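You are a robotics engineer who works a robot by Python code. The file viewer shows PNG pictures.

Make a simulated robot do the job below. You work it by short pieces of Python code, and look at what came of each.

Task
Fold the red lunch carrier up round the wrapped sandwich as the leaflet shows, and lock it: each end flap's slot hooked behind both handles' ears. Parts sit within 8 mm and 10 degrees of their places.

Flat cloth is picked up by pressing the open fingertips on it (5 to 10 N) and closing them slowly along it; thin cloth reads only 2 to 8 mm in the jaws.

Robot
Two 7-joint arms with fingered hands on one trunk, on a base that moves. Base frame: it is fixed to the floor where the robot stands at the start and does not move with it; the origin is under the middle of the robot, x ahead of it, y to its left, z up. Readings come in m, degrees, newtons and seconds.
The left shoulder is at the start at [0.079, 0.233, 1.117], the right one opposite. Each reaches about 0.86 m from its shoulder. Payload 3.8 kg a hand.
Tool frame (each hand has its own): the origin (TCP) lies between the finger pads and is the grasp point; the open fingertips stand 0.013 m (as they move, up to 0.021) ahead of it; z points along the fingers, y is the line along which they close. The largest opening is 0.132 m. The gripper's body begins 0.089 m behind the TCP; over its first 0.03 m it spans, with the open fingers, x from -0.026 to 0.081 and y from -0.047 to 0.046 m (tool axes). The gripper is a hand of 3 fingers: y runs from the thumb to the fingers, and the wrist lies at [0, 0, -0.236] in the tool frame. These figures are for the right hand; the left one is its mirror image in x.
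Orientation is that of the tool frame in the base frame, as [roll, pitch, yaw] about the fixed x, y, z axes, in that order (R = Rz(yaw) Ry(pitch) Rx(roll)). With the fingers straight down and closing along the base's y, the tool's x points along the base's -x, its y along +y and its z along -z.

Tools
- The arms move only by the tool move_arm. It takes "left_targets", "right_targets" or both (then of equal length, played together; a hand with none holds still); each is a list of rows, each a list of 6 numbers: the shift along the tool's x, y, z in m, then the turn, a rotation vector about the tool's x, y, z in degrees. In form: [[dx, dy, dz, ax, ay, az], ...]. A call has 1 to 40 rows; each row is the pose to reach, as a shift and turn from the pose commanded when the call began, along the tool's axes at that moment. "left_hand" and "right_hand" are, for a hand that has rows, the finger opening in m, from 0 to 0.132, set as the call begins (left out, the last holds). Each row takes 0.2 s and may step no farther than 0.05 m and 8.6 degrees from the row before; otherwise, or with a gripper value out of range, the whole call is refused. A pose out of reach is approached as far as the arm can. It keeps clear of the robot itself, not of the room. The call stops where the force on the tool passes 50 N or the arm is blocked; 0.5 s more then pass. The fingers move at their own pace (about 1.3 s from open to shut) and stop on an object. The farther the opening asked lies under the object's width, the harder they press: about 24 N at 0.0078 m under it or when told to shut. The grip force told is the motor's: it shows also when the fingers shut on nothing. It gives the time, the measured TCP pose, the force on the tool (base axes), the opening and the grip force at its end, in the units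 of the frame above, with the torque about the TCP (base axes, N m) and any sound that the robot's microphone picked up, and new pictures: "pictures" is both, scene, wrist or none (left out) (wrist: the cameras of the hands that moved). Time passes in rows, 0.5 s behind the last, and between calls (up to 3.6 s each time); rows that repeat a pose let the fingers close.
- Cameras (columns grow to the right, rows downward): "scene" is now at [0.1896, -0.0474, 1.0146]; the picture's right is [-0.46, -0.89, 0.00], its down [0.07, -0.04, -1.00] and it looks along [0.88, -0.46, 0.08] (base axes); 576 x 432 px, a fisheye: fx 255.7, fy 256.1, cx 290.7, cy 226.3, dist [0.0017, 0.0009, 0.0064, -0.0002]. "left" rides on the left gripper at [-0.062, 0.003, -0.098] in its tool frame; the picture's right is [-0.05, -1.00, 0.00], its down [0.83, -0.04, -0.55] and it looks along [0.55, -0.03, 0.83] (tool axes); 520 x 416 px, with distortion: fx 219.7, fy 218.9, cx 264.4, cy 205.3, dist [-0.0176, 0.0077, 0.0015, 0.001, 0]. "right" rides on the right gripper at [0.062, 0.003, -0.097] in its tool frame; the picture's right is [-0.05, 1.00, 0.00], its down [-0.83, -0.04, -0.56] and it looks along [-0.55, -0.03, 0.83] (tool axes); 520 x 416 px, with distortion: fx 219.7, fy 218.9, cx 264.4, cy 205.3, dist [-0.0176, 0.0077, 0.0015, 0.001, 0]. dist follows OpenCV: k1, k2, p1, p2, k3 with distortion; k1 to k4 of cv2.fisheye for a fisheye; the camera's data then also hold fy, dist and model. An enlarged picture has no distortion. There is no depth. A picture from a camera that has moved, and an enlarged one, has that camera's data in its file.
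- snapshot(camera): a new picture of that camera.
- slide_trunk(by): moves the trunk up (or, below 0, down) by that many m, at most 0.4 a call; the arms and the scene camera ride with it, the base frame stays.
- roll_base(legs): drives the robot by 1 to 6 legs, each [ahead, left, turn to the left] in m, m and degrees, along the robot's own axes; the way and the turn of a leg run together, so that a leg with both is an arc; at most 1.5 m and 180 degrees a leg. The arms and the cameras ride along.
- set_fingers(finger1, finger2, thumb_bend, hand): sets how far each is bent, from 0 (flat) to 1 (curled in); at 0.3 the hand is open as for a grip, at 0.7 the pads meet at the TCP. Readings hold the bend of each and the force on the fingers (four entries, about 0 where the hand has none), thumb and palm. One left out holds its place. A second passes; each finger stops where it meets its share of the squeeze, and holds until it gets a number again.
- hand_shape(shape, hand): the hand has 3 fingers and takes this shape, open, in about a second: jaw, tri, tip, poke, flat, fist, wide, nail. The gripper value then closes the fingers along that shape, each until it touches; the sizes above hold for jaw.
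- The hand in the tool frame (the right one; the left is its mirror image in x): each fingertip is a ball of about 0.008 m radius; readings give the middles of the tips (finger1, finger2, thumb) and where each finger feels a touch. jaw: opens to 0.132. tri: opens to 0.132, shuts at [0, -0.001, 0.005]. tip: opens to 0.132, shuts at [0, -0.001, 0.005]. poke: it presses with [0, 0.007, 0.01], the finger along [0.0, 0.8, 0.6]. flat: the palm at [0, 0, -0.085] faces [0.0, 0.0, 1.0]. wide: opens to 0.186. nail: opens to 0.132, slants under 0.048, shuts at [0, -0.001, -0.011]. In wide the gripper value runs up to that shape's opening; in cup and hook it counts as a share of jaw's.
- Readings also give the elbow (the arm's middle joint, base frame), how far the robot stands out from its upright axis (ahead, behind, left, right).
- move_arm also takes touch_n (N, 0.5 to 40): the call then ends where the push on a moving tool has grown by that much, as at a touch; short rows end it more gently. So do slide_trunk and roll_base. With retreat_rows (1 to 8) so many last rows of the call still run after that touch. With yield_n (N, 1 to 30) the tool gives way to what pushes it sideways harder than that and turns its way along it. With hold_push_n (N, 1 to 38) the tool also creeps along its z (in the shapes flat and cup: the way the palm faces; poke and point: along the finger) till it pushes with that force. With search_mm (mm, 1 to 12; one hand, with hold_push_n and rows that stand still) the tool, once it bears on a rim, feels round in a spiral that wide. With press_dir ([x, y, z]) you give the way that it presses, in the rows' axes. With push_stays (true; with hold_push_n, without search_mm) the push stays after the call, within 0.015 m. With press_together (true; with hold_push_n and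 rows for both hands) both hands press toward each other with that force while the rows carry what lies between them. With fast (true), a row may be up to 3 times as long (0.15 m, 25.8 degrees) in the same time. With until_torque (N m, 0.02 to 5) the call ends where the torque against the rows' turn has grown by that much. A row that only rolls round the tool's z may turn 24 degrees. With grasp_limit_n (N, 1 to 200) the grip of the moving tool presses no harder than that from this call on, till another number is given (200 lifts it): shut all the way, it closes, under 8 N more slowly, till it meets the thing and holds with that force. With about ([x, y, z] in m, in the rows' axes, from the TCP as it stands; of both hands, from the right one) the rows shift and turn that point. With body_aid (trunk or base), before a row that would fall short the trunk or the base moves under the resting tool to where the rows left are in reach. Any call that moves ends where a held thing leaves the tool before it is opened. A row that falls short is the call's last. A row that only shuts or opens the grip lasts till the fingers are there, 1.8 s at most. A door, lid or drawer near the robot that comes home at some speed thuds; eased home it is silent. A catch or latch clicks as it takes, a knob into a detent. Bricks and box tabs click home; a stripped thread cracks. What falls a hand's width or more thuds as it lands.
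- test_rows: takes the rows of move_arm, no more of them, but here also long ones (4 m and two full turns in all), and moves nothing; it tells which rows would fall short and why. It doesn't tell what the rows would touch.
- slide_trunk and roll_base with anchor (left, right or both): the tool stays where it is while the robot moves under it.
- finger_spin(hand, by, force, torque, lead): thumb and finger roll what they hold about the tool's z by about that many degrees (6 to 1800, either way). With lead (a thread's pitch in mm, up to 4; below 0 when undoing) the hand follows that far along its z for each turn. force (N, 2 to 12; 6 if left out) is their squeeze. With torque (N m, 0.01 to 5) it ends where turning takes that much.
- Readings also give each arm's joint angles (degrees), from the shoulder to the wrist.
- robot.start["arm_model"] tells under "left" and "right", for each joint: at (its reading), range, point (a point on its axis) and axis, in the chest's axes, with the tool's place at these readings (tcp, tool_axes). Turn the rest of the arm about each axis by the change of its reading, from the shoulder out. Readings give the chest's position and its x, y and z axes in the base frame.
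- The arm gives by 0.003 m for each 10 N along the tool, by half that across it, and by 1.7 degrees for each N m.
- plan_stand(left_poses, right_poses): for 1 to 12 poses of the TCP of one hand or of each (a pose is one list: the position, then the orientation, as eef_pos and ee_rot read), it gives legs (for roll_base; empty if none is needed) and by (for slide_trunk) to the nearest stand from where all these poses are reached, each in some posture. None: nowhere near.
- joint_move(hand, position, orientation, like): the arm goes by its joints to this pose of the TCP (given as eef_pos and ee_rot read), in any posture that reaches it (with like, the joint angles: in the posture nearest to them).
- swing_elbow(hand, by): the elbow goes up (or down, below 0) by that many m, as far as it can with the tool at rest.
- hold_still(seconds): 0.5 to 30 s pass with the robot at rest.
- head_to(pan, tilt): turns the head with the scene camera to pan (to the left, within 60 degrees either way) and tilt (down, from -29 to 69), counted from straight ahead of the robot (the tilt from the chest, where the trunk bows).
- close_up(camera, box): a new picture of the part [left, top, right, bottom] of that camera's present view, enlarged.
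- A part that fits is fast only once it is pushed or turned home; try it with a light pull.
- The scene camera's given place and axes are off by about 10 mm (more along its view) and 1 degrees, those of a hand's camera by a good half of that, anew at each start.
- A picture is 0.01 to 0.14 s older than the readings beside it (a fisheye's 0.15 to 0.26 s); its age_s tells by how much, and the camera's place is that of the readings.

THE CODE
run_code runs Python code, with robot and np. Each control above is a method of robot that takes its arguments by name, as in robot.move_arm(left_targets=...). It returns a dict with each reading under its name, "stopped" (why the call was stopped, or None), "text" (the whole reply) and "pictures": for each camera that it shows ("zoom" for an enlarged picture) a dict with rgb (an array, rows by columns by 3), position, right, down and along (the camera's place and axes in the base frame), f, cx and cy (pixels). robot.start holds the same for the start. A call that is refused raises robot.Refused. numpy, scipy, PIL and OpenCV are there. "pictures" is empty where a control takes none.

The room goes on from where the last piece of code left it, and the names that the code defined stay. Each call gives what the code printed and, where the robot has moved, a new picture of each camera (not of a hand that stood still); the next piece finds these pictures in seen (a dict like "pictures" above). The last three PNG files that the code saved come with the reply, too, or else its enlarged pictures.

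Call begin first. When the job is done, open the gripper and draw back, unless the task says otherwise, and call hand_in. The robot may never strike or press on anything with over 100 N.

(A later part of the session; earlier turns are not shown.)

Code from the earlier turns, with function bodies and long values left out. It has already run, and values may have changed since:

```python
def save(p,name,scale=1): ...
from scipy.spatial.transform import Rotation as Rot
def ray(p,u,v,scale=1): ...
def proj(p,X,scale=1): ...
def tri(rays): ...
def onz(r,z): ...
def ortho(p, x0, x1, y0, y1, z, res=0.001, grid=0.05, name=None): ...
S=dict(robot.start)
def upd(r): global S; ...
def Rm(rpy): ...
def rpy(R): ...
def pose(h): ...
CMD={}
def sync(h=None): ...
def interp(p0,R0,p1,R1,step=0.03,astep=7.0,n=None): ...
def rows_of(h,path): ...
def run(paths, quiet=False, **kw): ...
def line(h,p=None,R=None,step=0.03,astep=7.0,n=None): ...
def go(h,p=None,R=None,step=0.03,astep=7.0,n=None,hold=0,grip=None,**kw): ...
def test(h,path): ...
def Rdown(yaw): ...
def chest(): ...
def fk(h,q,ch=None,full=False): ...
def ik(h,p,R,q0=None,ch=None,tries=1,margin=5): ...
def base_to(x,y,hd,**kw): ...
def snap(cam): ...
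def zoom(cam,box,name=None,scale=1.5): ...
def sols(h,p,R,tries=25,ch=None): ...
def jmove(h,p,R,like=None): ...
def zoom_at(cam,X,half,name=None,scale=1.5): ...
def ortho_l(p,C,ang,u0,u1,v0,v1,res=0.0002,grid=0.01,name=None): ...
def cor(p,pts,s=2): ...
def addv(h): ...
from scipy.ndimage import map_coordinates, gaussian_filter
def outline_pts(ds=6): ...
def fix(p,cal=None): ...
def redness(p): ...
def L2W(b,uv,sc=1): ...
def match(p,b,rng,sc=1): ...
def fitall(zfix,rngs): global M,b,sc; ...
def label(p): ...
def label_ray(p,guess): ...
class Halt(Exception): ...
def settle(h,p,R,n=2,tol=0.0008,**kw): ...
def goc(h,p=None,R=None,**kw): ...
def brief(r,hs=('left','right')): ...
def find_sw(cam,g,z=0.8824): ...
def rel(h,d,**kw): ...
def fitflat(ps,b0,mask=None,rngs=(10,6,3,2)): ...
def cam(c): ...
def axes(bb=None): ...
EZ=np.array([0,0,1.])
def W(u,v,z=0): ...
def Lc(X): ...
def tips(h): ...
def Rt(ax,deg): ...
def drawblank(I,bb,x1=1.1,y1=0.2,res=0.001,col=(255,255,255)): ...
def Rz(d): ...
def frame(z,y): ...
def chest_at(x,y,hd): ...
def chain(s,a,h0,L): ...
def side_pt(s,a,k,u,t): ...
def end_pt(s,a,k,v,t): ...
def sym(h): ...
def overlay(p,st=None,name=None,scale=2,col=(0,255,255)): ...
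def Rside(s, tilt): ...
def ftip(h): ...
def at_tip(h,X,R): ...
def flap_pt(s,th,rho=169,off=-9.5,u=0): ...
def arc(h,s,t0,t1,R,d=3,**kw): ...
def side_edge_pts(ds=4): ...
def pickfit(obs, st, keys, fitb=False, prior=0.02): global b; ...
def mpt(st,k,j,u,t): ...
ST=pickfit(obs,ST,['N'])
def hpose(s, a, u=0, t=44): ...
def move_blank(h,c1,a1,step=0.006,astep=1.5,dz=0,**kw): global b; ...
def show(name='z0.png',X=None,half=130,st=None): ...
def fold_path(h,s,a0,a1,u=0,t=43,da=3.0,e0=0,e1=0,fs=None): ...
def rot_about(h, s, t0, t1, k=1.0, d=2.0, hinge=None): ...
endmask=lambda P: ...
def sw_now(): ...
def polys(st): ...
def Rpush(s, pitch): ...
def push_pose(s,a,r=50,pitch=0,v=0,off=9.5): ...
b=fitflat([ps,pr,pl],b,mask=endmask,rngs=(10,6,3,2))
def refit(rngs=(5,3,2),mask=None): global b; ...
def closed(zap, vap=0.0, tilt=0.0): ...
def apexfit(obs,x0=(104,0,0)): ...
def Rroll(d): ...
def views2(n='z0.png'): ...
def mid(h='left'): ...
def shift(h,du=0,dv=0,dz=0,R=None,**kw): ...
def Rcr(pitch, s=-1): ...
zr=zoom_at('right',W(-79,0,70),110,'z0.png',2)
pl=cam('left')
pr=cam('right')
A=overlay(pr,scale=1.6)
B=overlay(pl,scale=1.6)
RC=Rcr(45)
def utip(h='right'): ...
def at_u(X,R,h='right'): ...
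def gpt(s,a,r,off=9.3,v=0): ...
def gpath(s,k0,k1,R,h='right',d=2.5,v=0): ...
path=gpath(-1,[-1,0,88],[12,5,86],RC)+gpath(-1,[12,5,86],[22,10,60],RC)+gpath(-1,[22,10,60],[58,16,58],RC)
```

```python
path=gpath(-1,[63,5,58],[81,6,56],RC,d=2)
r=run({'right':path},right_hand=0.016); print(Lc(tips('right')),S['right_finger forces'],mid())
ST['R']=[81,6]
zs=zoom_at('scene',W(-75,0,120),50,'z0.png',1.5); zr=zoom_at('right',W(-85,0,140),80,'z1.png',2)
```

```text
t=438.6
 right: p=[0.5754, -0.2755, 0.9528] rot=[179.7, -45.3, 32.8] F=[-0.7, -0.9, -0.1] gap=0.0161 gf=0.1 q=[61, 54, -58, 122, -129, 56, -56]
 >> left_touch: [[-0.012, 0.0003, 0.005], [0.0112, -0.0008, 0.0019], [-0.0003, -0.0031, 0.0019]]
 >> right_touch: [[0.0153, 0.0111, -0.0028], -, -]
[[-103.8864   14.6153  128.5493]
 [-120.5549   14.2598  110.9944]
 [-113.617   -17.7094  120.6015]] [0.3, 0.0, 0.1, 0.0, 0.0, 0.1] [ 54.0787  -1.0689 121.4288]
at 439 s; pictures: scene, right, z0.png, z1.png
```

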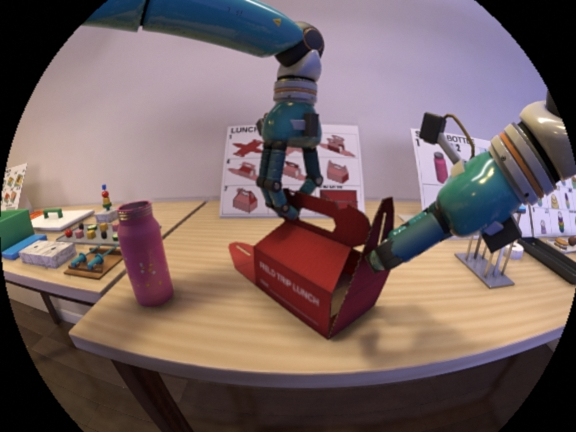

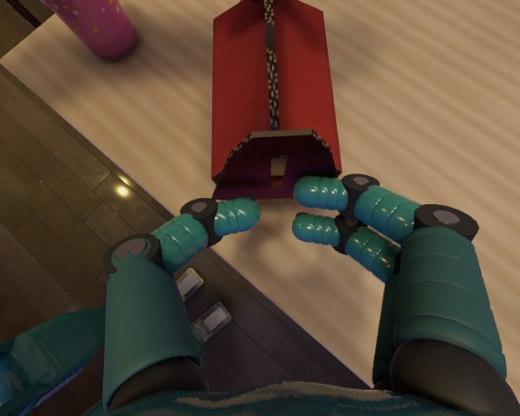

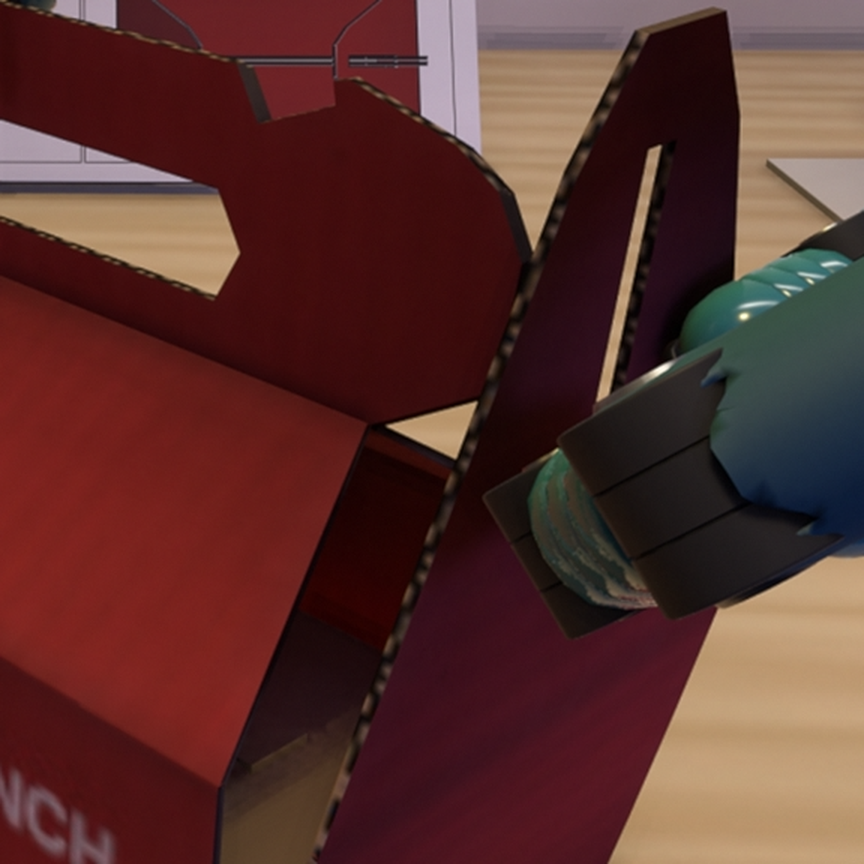

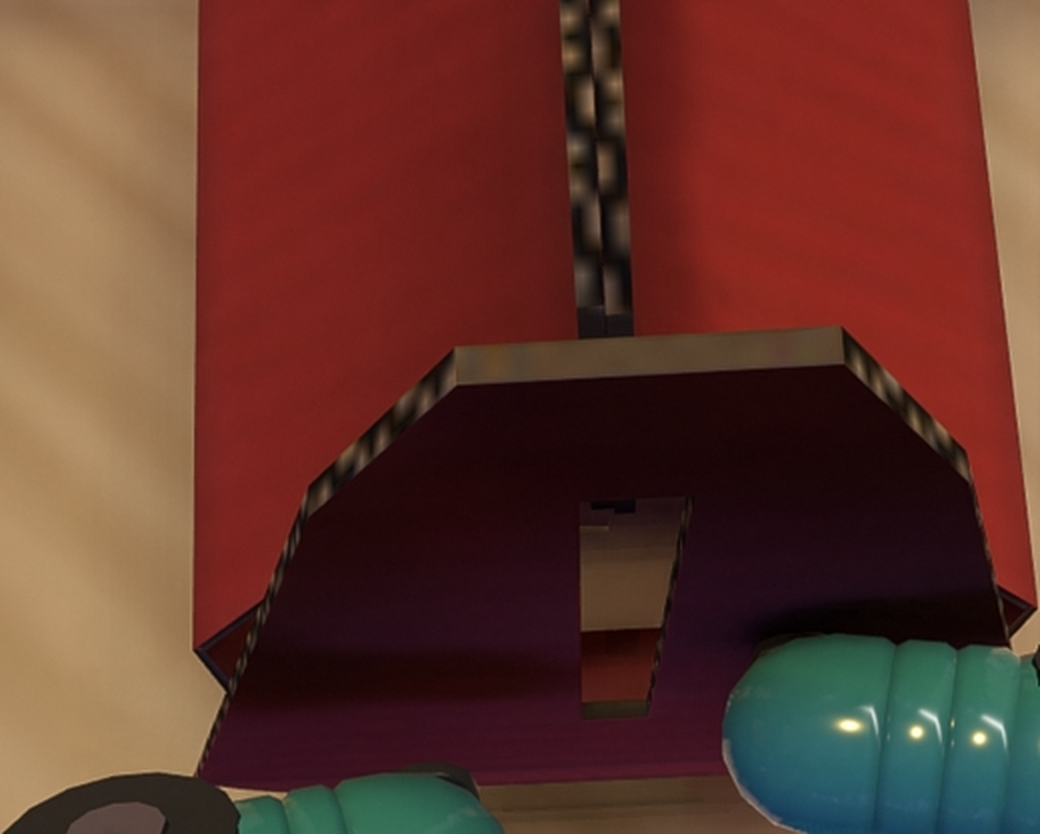

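```python
def lray(p,px,scl):
    o,d=ray(fix(p),*px,scl); o2=Lc(o); return o2,(Lc(o+d*0.001)-o2)
def atz(p,px,scl,z):
    o,d=lray(p,px,scl); return (o+d*(z-o[2])/d[2]).round(1)
print('cam',Lc(fix(zr)['position']))
print('tip',atz(zr,(456,366),2,172),atz(zr,(843,346),2,172))
print('slot top',atz(zr,(581,501),2,156),atz(zr,(692,496),2,156))
print('slot bottom',atz(zr,(582,716),2,96),atz(zr,(649,713),2,96))
print('ear (81.5,43)',atz(zr,(578,310),2,145),atz(zr,(632,310),2,145))
print('ear top',atz(zr,(560,5),2,154),atz(zr,(620,5),2,154))
print('ear low',atz(zr,(592,507),2,115),atz(zr,(636,507),2,115))
print('wall tops',atz(zr,(194,651),2,70),atz(zr,(1037,607),2,70))
```

```text
cam [-130.0881   -3.1368  232.2747]
tip [-95.9  -8.1 172. ] [-95.8   9.9 172. ]
slot top [-95.7  -2.3 156. ] [-95.7   4.1 156. ]
slot bottom [-91.6  -2.4  96. ] [-91.6   4.3  96. ]
ear (81.5,43) [-76.8  -2.  145. ] [-77.    1.7 145. ]
ear top [-60.8  -2.5 154. ] [-61.    1.3 154. ]
ear low [-77.8  -1.  115. ] [-78.    2.9 115. ]
wall tops [-74.3 -49.   70. ] [-72.9  52.5  70. ]
at 439 s; pictures: none, as the robot has not moved
```

```python
def band(p,u,z,w=8):
    # v-extent of the non-red band (card edge) near v=0, at local (u,z)
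    vs=np.arange(-w,w,0.05); uv=proj(fix(p),np.array([W(u,v,z) for v in vs]))
    a=np.asarray(p['rgb']).astype(float)+6; rd=gaussian_filter((a[...,0]-a[...,1])/(a[...,0]+a[...,1]),(3,0.4))
    f=map_coordinates(rd,[uv[:,1],uv[:,0]],order=1); m=f<(np.percentile(f,90)+f.min())/2
    return round(vs[m].min(),1),round(vs[m].max(),1)
print(band(zr,-61,154),band(zr,-75,148))
R0=CMD['left'][1]; eu,ev=axes()
shift('left',0,0.8,0,Rot.from_rotvec(np.cross(EZ,ev)*np.radians(3)).as_matrix()@R0); print(mid())
zr=zoom_at('right',W(-85,0,140),80,'z1.png',2); print(band(zr,-61,154),band(zr,-75,148))
```

```text
(np.float64(-2.5), np.float64(7.9)) (np.float64(-2.2), np.float64(1.5))
t=439.4
 left: p=[0.7082, -0.1894, 0.965] rot=[173.6, 0.2, -149.0] F=[0.9, 0.3, 3.2] gap=0.0071 gf=24.1 q=[103, 28, -94, 51, -71, 86, -1]
 >> left_mean force: [0.9, 1.03, 3.13]
 >> left_touch: [[-0.0125, -0.0001, 0.0043], [0.0111, -0.0011, 0.0019], [-0.0005, -0.0037, 0.0017]]
 >> right_mean force: [-0.14, 0.29, -0.06]
[ 53.9256  -0.8209 121.2042]
(np.float64(-2.0), np.float64(7.9)) (np.float64(-1.7), np.float64(1.9))
at 439 s; pictures: scene, left, z1.png
```

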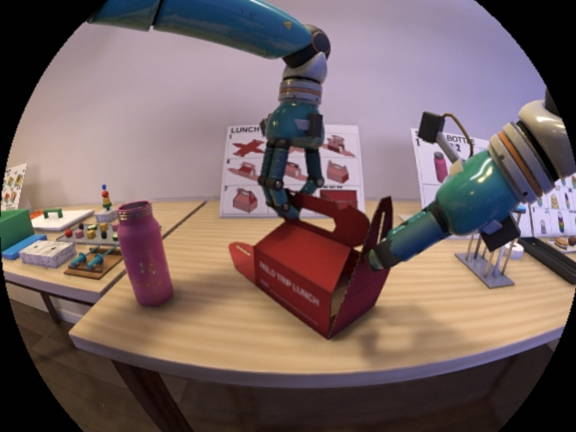

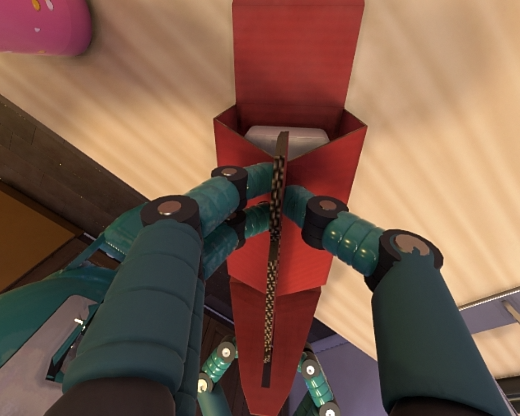

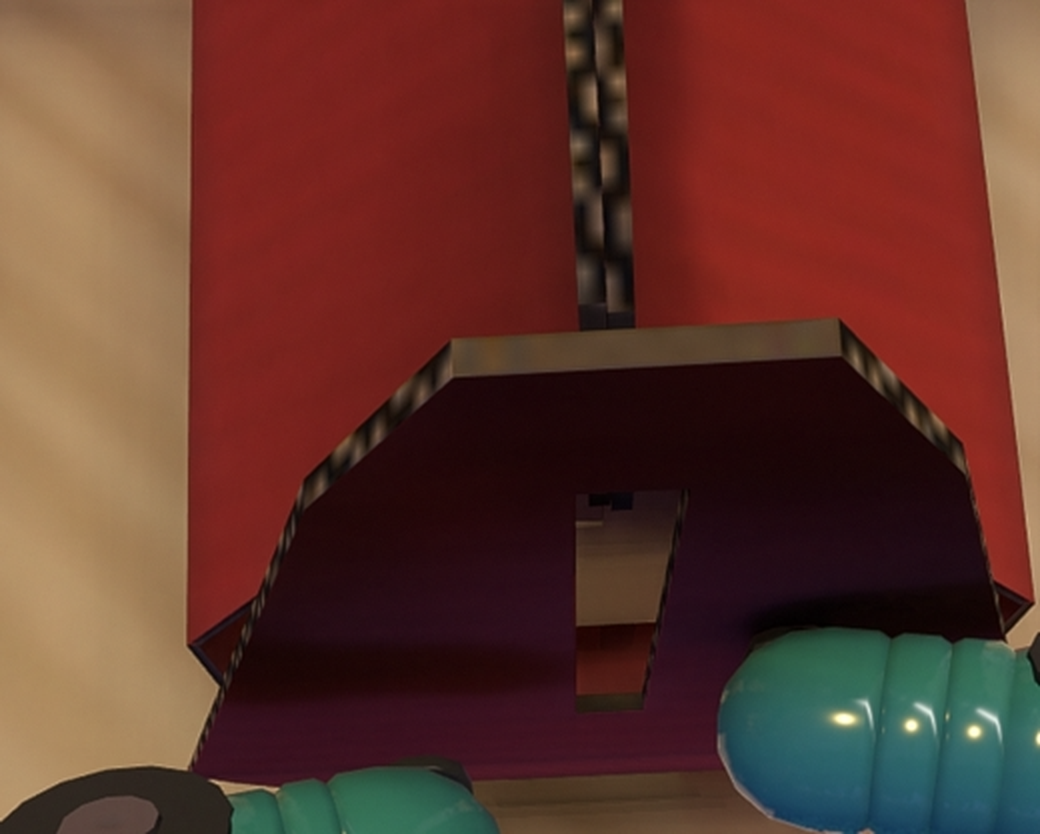

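```python
shift('left',0,0.8,0); print(mid())
zr=zoom_at('right',W(-85,0,140),80); print(band(zr,-75,148))
path=gpath(-1,[81,6,56],[88,11,55],RC,d=1.2)
r=run({'right':path},touch_n=3); print(Lc(tips('right')),S['right_finger forces'],mid())
zs=zoom_at('scene',W(-75,0,120),50,'z0.png',1.5); zr=zoom_at('right',W(-70,0,140),90,'z1.png',2)
```

```text
t=440.1
 left: p=[0.7084, -0.19, 0.9648] rot=[173.6, 0.2, -148.9] F=[0.8, 0.3, 3.4] gap=0.0071 gf=23.9 q=[103, 28, -94, 51, -71, 87, -1]
 >> left_mean force: [0.77, 1.02, 3.07]
 >> left_touch: [[-0.012, 0.0006, 0.0042], [0.0106, -0.001, 0.0027], [0.0, -0.0049, 0.0018]]
 >> right_mean force: [-0.01, 0.28, 0.12]
[ 53.7778  -0.2071 121.0042]
(np.float64(-1.3), np.float64(2.3))
t=442.6
 right: p=[0.5925, -0.2654, 0.9539] rot=[179.7, -45.3, 32.8] F=[-0.7, -0.4, -0.3] gap=0.0157 gf=0.0 q=[63, 51, -58, 119, -129, 56, -57]
 >> left_touch: [[-0.0122, 0.0003, 0.0036], [0.0109, -0.0008, 0.0025], [0.0002, -0.0037, 0.0025]]
 >> right_touch: [[0.0166, 0.0101, -0.0031], -, -]
[[ -83.9691   14.4193  129.7174]
 [-100.7041   14.8643  112.0944]
 [ -93.7662  -17.1048  121.7015]] [0.7, 0.0, 0.0, 0.0, 0.0, 0.0] [ 53.7294  -0.1273 120.9006]
at 443 s; pictures: scene, right, z0.png, z1.png
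```

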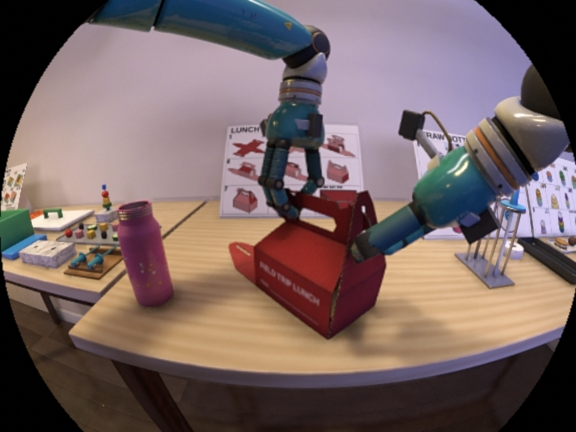

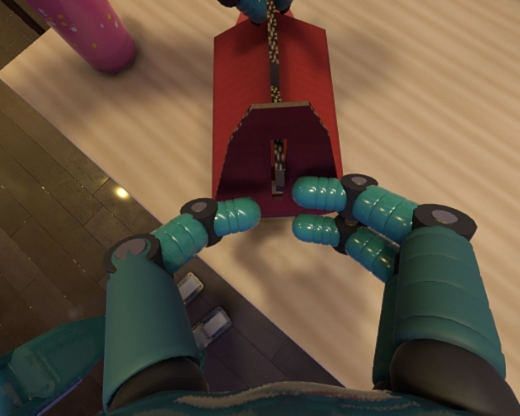

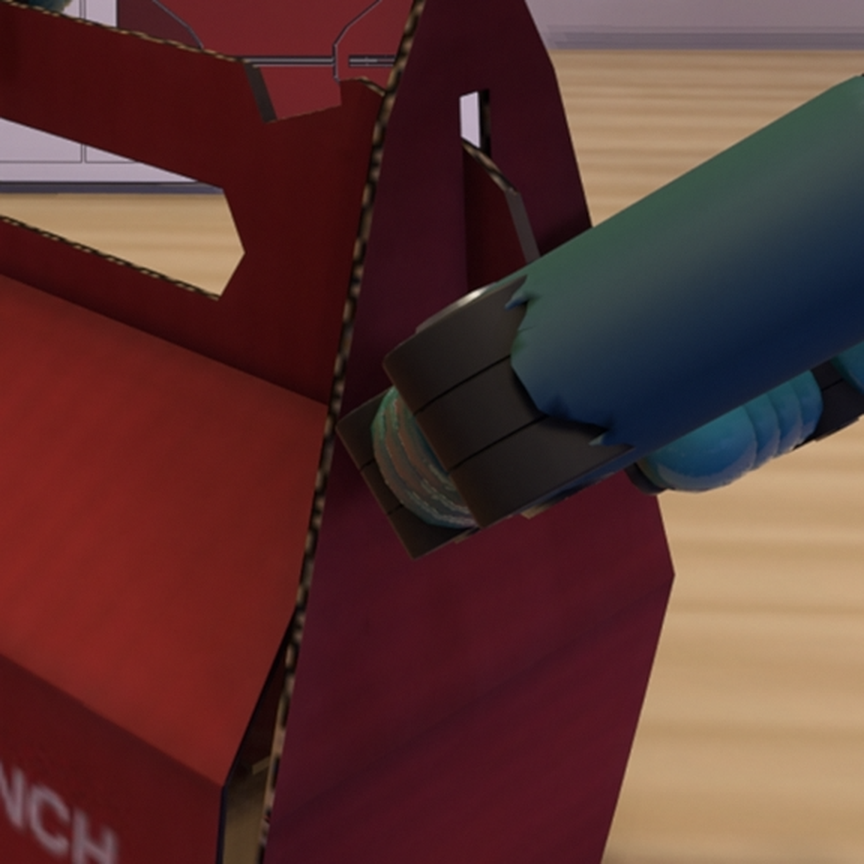

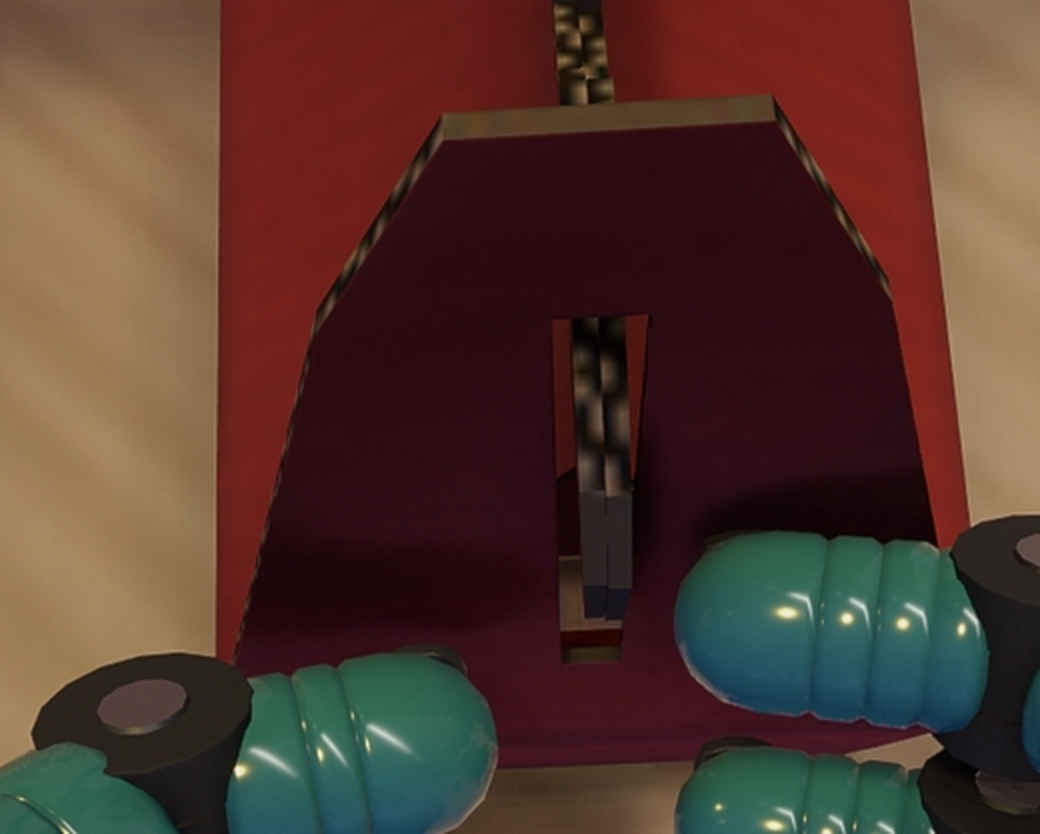

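```python
path=gpath(-1,[88,11,55],[90.5,18,54],RC,d=1.0)
r=run({'right':path},touch_n=4); print(Lc(tips('right')),S['right_finger forces'],mid(),S['left_ft_force'])
ST['R']=[90,17]
zs=zoom_at('scene',W(-65,0,120),50,'z0.png',1.5); zr=zoom_at('right',W(-60,0,140),90,'z1.png',2)
```

```text
t=445.0 STOPPED=stopped in row 10 (right hand): the force on the tool changed by as much as was asked; the commanded pose now 
 right: p=[0.6009, -0.2617, 0.9521] rot=[179.7, -45.4, 32.7] F=[-2.0, -1.3, 1.2] gap=0.015 gf=0.0 q=[63, 50, -58, 117, -129, 56, -57]
 >> left_touch: [[-0.0114, 0.0004, 0.0042], [0.0106, -0.0009, 0.0016], [0.0004, -0.0037, 0.0024]]
 >> right_touch: [[0.0155, 0.0093, -0.0038], -, -]
[[-74.9478  15.7836 127.9182]
 [-91.6528  16.1992 110.266 ]
 [-84.6759 -15.7577 119.8857]] [2.7, 0.1, 0.0, 0.0, 0.1, 0.0] [ 53.7262  -0.1219 121.0048] [1.4, 0.4, 0.0]
at 445 s; pictures: scene, right, z0.png, z1.png
```

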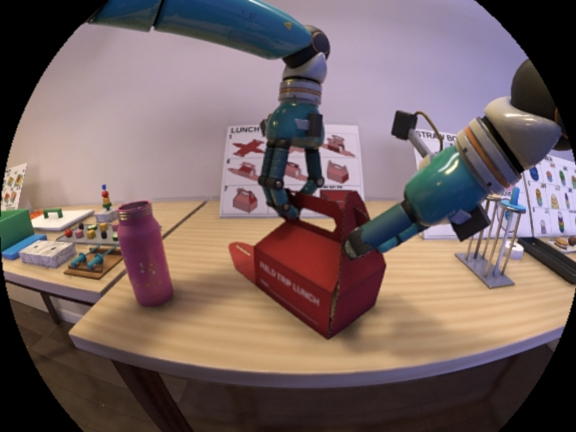

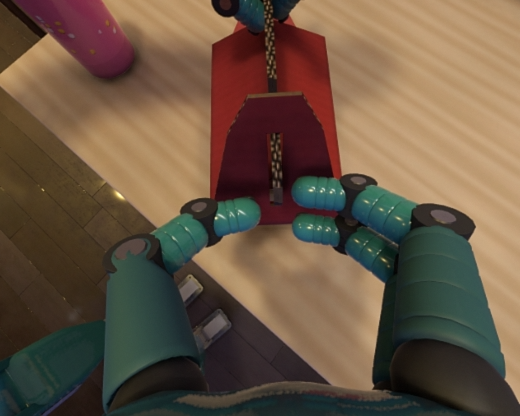

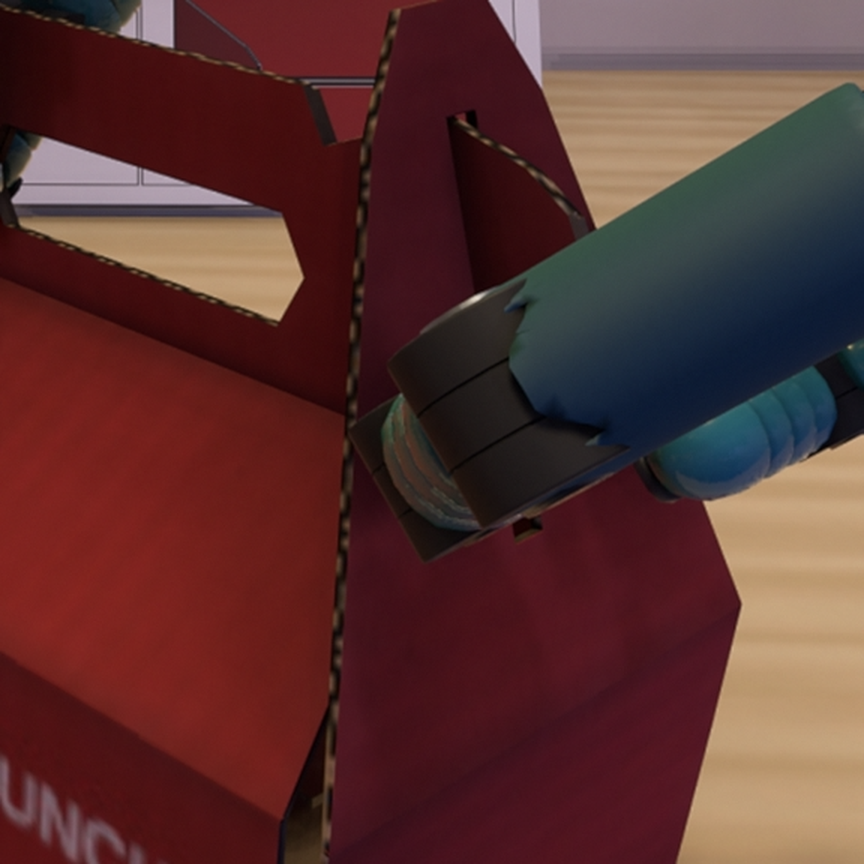

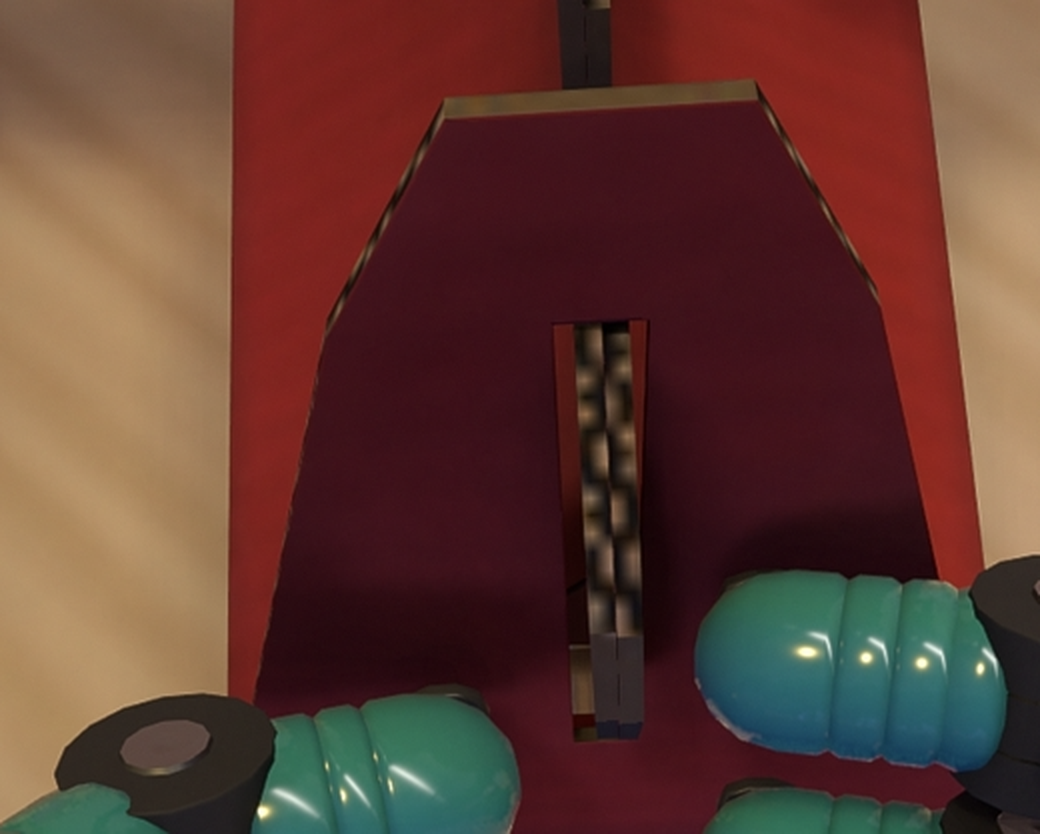

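```python
shift('left',0,0,-3,step=0.001); print(mid(),S['right_finger forces'])
path=gpath(-1,[90.5,17,54],[90.5,23,53],RC,d=0.8)
r=run({'right':path},touch_n=4); print(Lc(tips('right')),S['right_finger forces'],mid(),S['left_ft_force'])
ST['R']=[90,22]
zs=zoom_at('scene',W(-65,0,110),55,'z0.png',1.5); zr=zoom_at('right',W(-60,0,140),90,'z1.png',2)
```

```text
t=446.4
 left: p=[0.7074, -0.1893, 0.9669] rot=[173.9, 0.8, -148.9] F=[0.5, 0.4, -0.1] gap=0.0066 gf=24.0 q=[103, 28, -94, 52, -71, 86, 0]
 >> left_mean force: [1.57, 0.65, -0.01]
 >> left_touch: [[-0.0124, 0.0004, 0.0035], [0.0113, -0.0007, 0.0023], [-0.0006, -0.0041, 0.0017]]
 >> right_mean force: [-1.08, -0.46, 0.74]
 >> right_touch: [[0.0164, 0.0109, -0.003], -, -]
[ 53.2321  -1.2101 123.2054] [1.0, 0.1, 0.0, 0.0, 0.0, 0.1]
t=447.6 STOPPED=stopped in row 4 (right hand): the force on the tool changed by as much as was asked; the commanded pose now l
 right: p=[0.6023, -0.2602, 0.9535] rot=[179.7, -45.3, 32.7] F=[-1.2, -1.3, -0.1] gap=0.0157 gf=0.0 q=[64, 49, -58, 117, -128, 56, -58]
 >> left_touch: [[-0.0127, -0.0001, 0.0038], [0.0107, -0.0009, 0.0022], [-0.0005, -0.0036, 0.0021]]
 >> right_touch: [[0.0161, 0.0112, -0.0033], -, -]
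[[-72.0759  16.0661 128.052 ]
 [-89.6693  15.6799 111.6944]
 [-82.6756 -16.2772 121.3015]] [1.8, 0.0, 0.0, 0.0, 0.0, 0.0] [ 57.0631  -0.914  122.5053] [2.0, 1.1, -0.6]
at 448 s; pictures: scene, z0.png, z1.png
```

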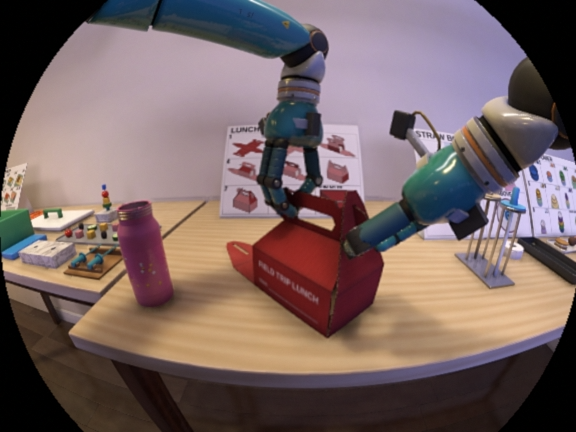

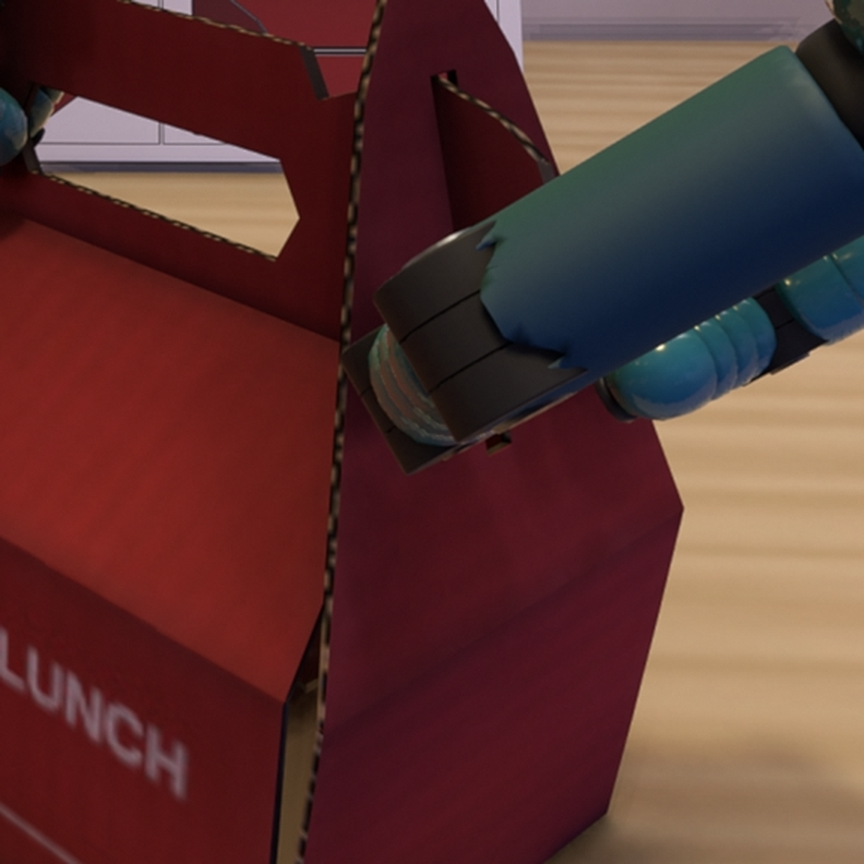

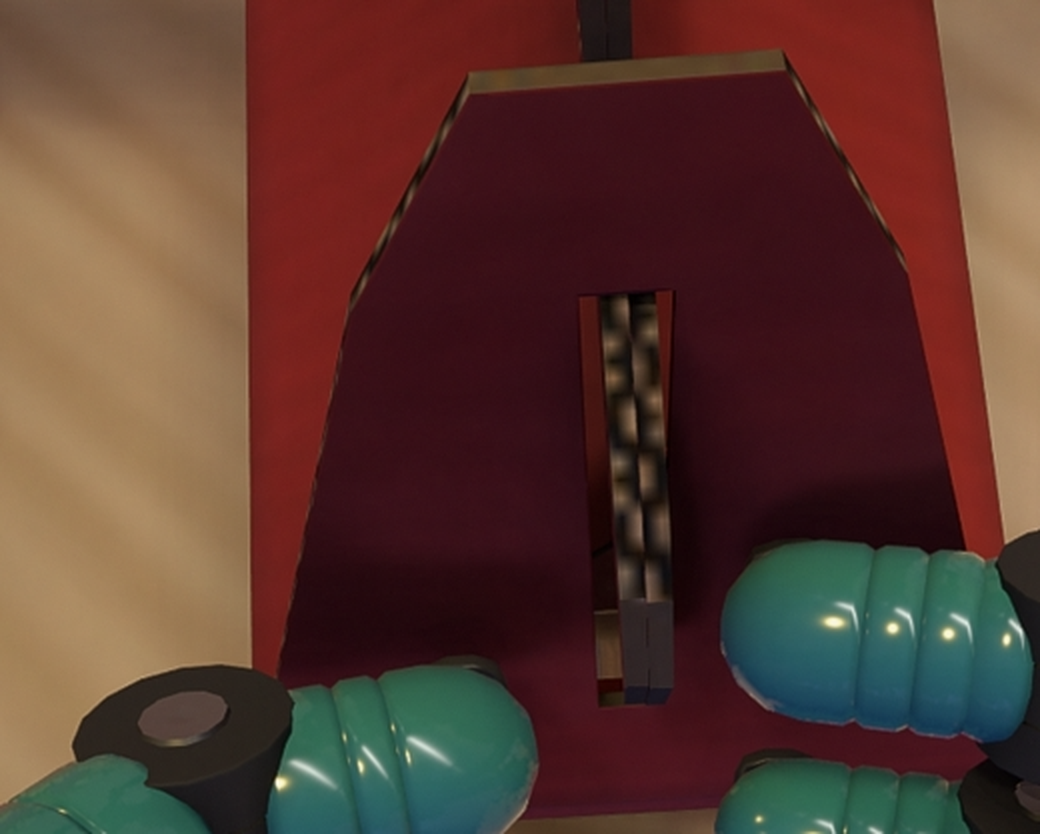

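```python
def servo(h,target,fn,n=4,tol=0.7,gain=0.7,mask=(1,1,1),**kw):
    for i in range(n):
        e=(np.array(target,float)-fn())*mask
        if np.abs(e).max()<tol: break
        if np.abs(e).max()>12: raise Halt('servo too far %s'%e)
        shift(h,*(e*gain),quiet=True,step=0.0015,**kw); print(fn().round(1),S[h+'_ft_force'],S['chest position'])
servo('left',[55,-0.2,117],mid,mask=(0,1,1))
print(Lc(tips('right')),S['right_finger forces'])
zs=zoom_at('scene',W(-65,0,110),55,'z0.png',1.5); overlay(cam('left'),name='z1.png',scale=1.8)
```

```text
[ 55.7   0.3 122.8] [1.0, 1.0, 1.5] [0.1226, -0.1055, 1.1851]
[ 55.6  -1.4 120. ] [1.1, 0.1, 4.6] [0.1222, -0.1053, 1.1851]
[ 56.1  -0.7 118.8] [0.6, 0.1, 5.1] [0.1222, -0.1053, 1.1851]
[ 55.7   0.7 117.4] [1.1, 1.4, 5.4] [0.1222, -0.1052, 1.1851]
[[-72.9588  15.4808 129.2053]
 [-89.3438  15.4234 111.7944]
 [-82.4059 -16.5458 121.4015]] [0.3, 0.0, 0.0, 0.0, 0.1, 0.1]
at 452 s; pictures: scene, left, z0.png, z1.png
```

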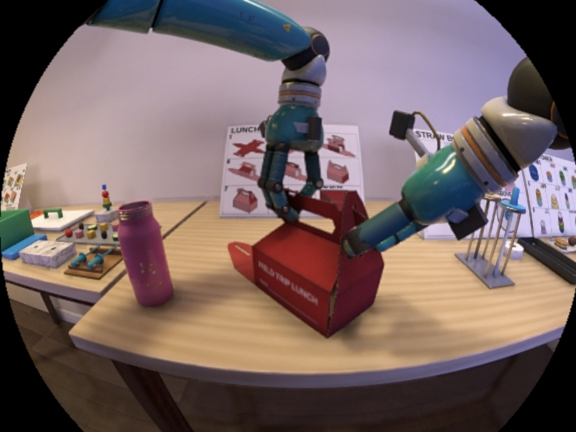

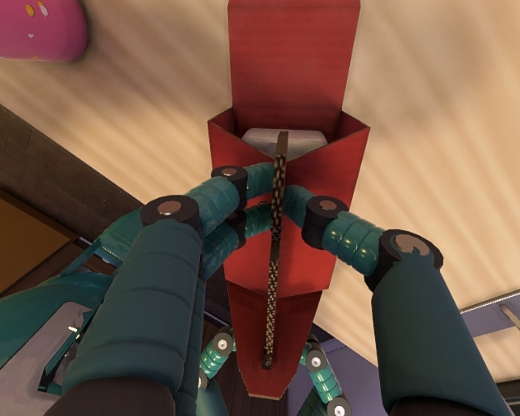

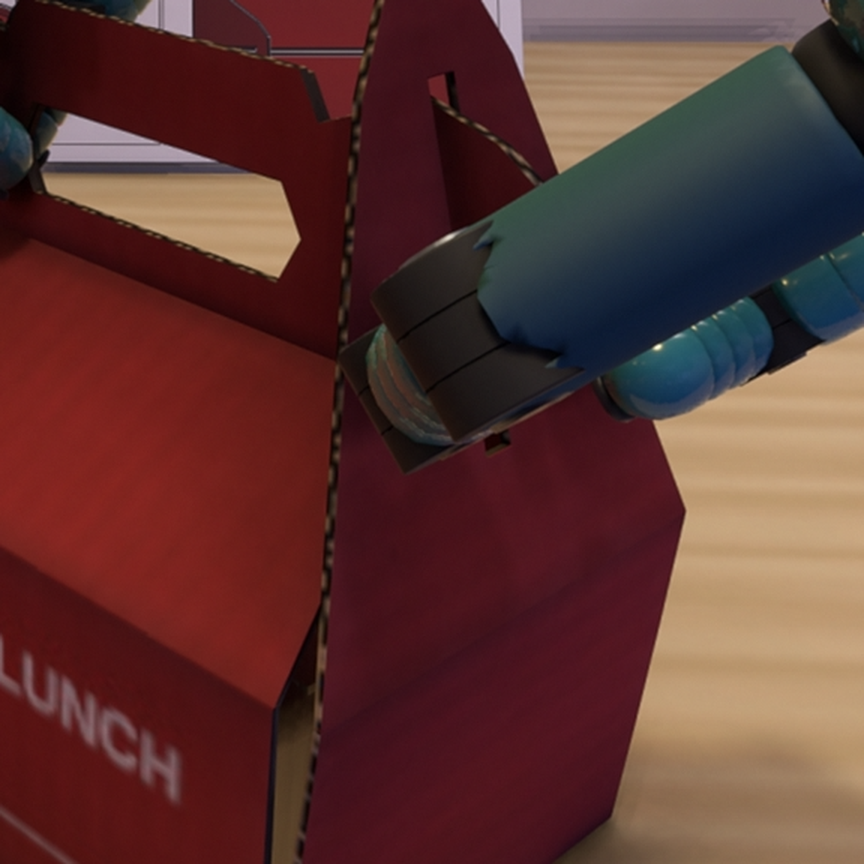

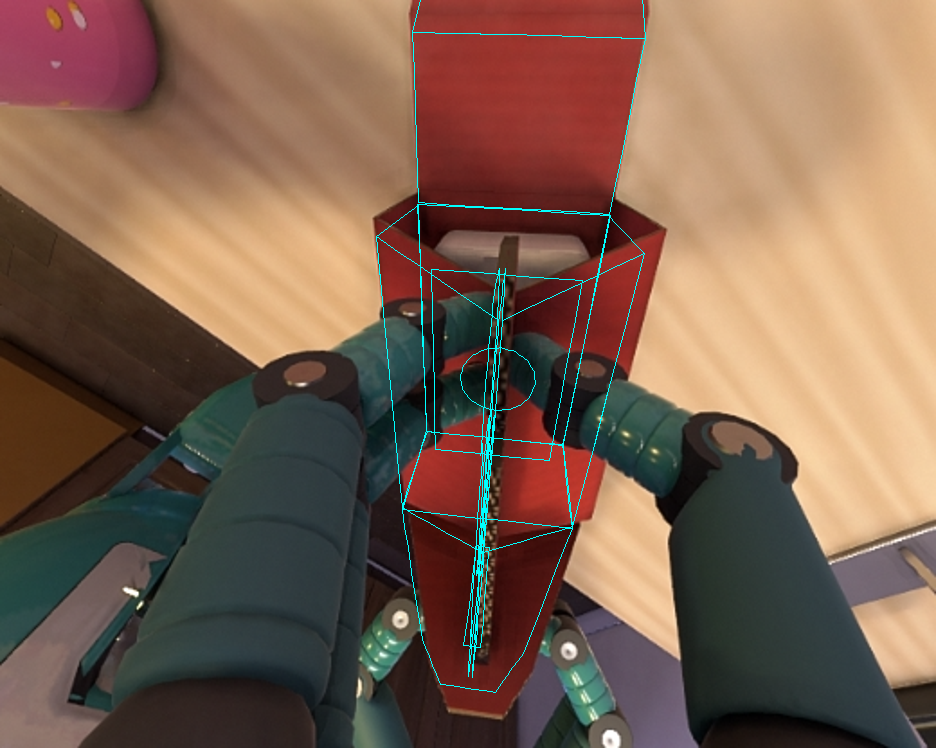

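```python
eu,ev=axes(); b[:3]+=eu*0.0045+ev*0.001
print(Lc(tips('right')),Lc(gpt(-1,[90,26],53)))
tgt=at_u(gpt(-1,[90,26.5],53),RC); sync('right')
r=go('right',tgt,RC,step=0.001,touch_n=3.5); print(Lc(tips('right')),S['right_finger forces'],mid(),S['left_ft_force'])
ST['R']=[90,26]
zs=zoom_at('scene',W(-60,0,100),60,'z0.png',1.5); zr=zoom_at('right',W(-55,0,135),100,'z1.png',2)
```

```text
[[-77.4588  14.4808 129.2053]
 [-93.8438  14.4234 111.7944]
 [-86.9059 -17.5458 121.4015]] [-64.6251   0.     121.4629]
t=456.5
 right: p=[0.6151, -0.2555, 0.9483] rot=[179.6, -45.3, 32.3] F=[-1.0, 0.5, 0.5] gap=0.0163 gf=0.1 q=[64, 47, -59, 114, -129, 56, -58]
 >> left_touch: [[-0.0128, -0.0004, 0.0035], [0.011, -0.0009, 0.0023], [-0.0002, -0.0037, 0.001]]
 >> right_touch: [[0.0165, 0.0114, -0.004], -, -]
[[-64.5828  17.6168 123.9245]
 [-80.9664  17.4175 106.5133]
 [-73.7102 -14.4927 116.0813]] [1.0, 0.1, 0.1, 0.0, 0.0, 0.0] [ 51.0633  -0.2587 116.9143] [1.0, 2.2, 3.6]
at 456 s; pictures: scene, right, z0.png, z1.png
```

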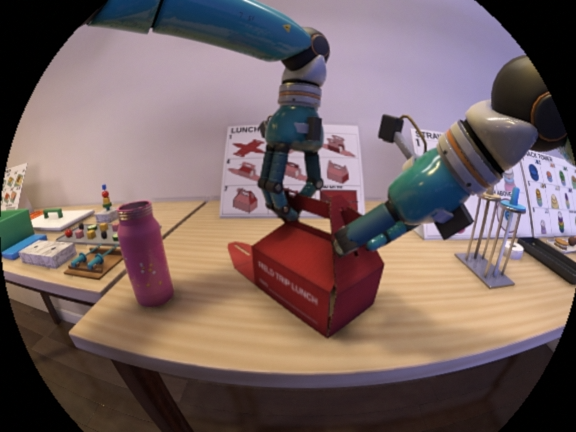

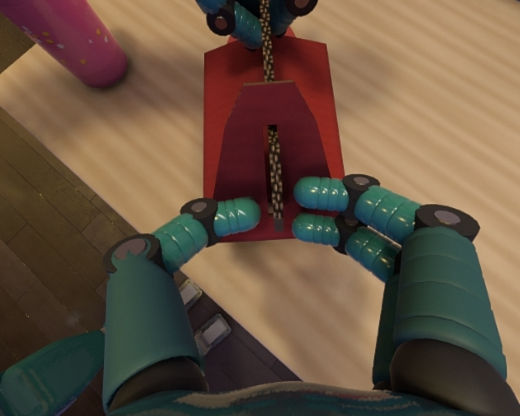

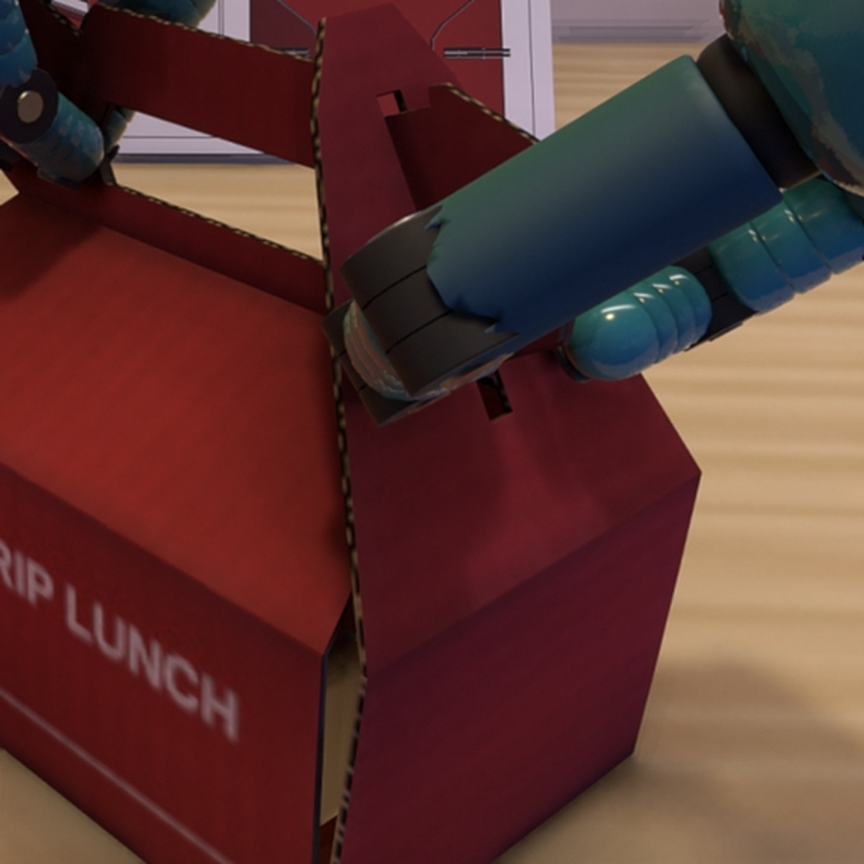

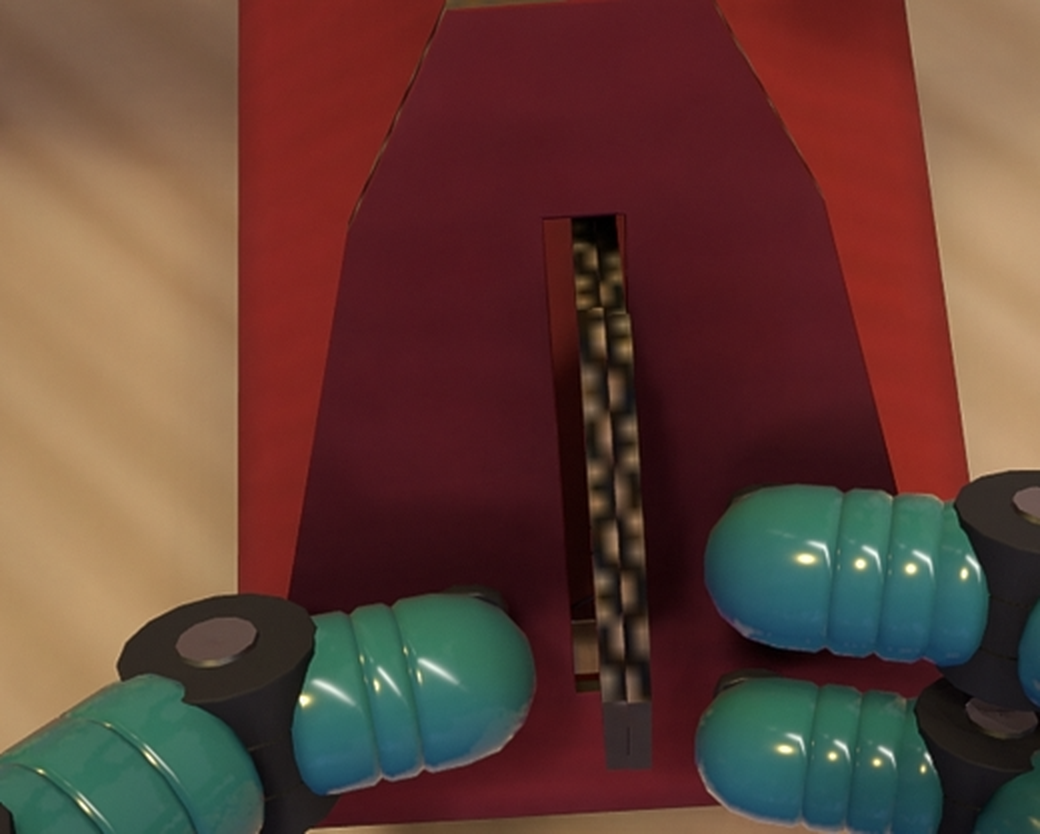

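```python
tgt=at_u(gpt(-1,[90,26.5],38),RC)
r=go('right',tgt,RC,step=0.0015,touch_n=3); print(Lc(tips('right')),S['right_finger forces'],mid(),S['left_ft_force'])
if not r['stopped']:
    r=go('right',CMD['right'][0]+eu*0.004,RC,step=0.001,touch_n=2.5); print(Lc(tips('right')),S['right_finger forces'],mid(),S['left_ft_force'])
zs=zoom_at('scene',W(-60,0,100),60,'z0.png',1.5)
```

```text
t=459.0
 right: p=[0.6099, -0.2578, 0.9339] rot=[179.6, -45.4, 32.2] F=[-0.2, 0.0, 1.0] gap=0.0158 gf=0.0 q=[62, 47, -59, 114, -131, 55, -58]
 >> left_touch: [[-0.0128, -0.0007, 0.0043], [0.0108, -0.0011, 0.0021], [0.0002, -0.0032, 0.0018]]
 >> right_touch: [[0.0162, 0.0111, -0.0038], -, -]
[[-70.2632  16.7812 109.5246]
 [-86.6161  16.5533  92.0849]
 [-79.3209 -15.3442 101.6655]] [1.2, 0.0, 0.0, 0.0, 0.0, 0.1] [ 51.0098  -0.1741 116.9143] [1.5, 2.2, 4.3]
t=460.3 STOPPED=stopped in row 4 (right hand): the force on the tool changed by as much as was asked; the commanded pose now l
 right: p=[0.61, -0.2579, 0.9344] rot=[179.6, -45.3, 32.3] F=[-1.8, -0.2, 0.8] gap=0.0159 gf=0.2 q=[62, 47, -59, 114, -131, 55, -58]
 >> left_touch: [[-0.0125, -0.0001, 0.0044], [0.0108, -0.0008, 0.0021], [0.0007, -0.0042, 0.0017]]
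 >> right_touch: [[0.0155, 0.0106, -0.0029], -, -]
[[-70.1759  16.9191 110.0245]
 [-86.5595  16.7197  92.6133]
 [-79.3033 -15.1905 102.1813]] [1.2, 0.0, 0.0, 0.0, 0.0, 0.0] [ 52.2164  -1.8957 119.3142] [1.4, 1.9, 2.1]
at 460 s; pictures: scene, right, z0.png
```

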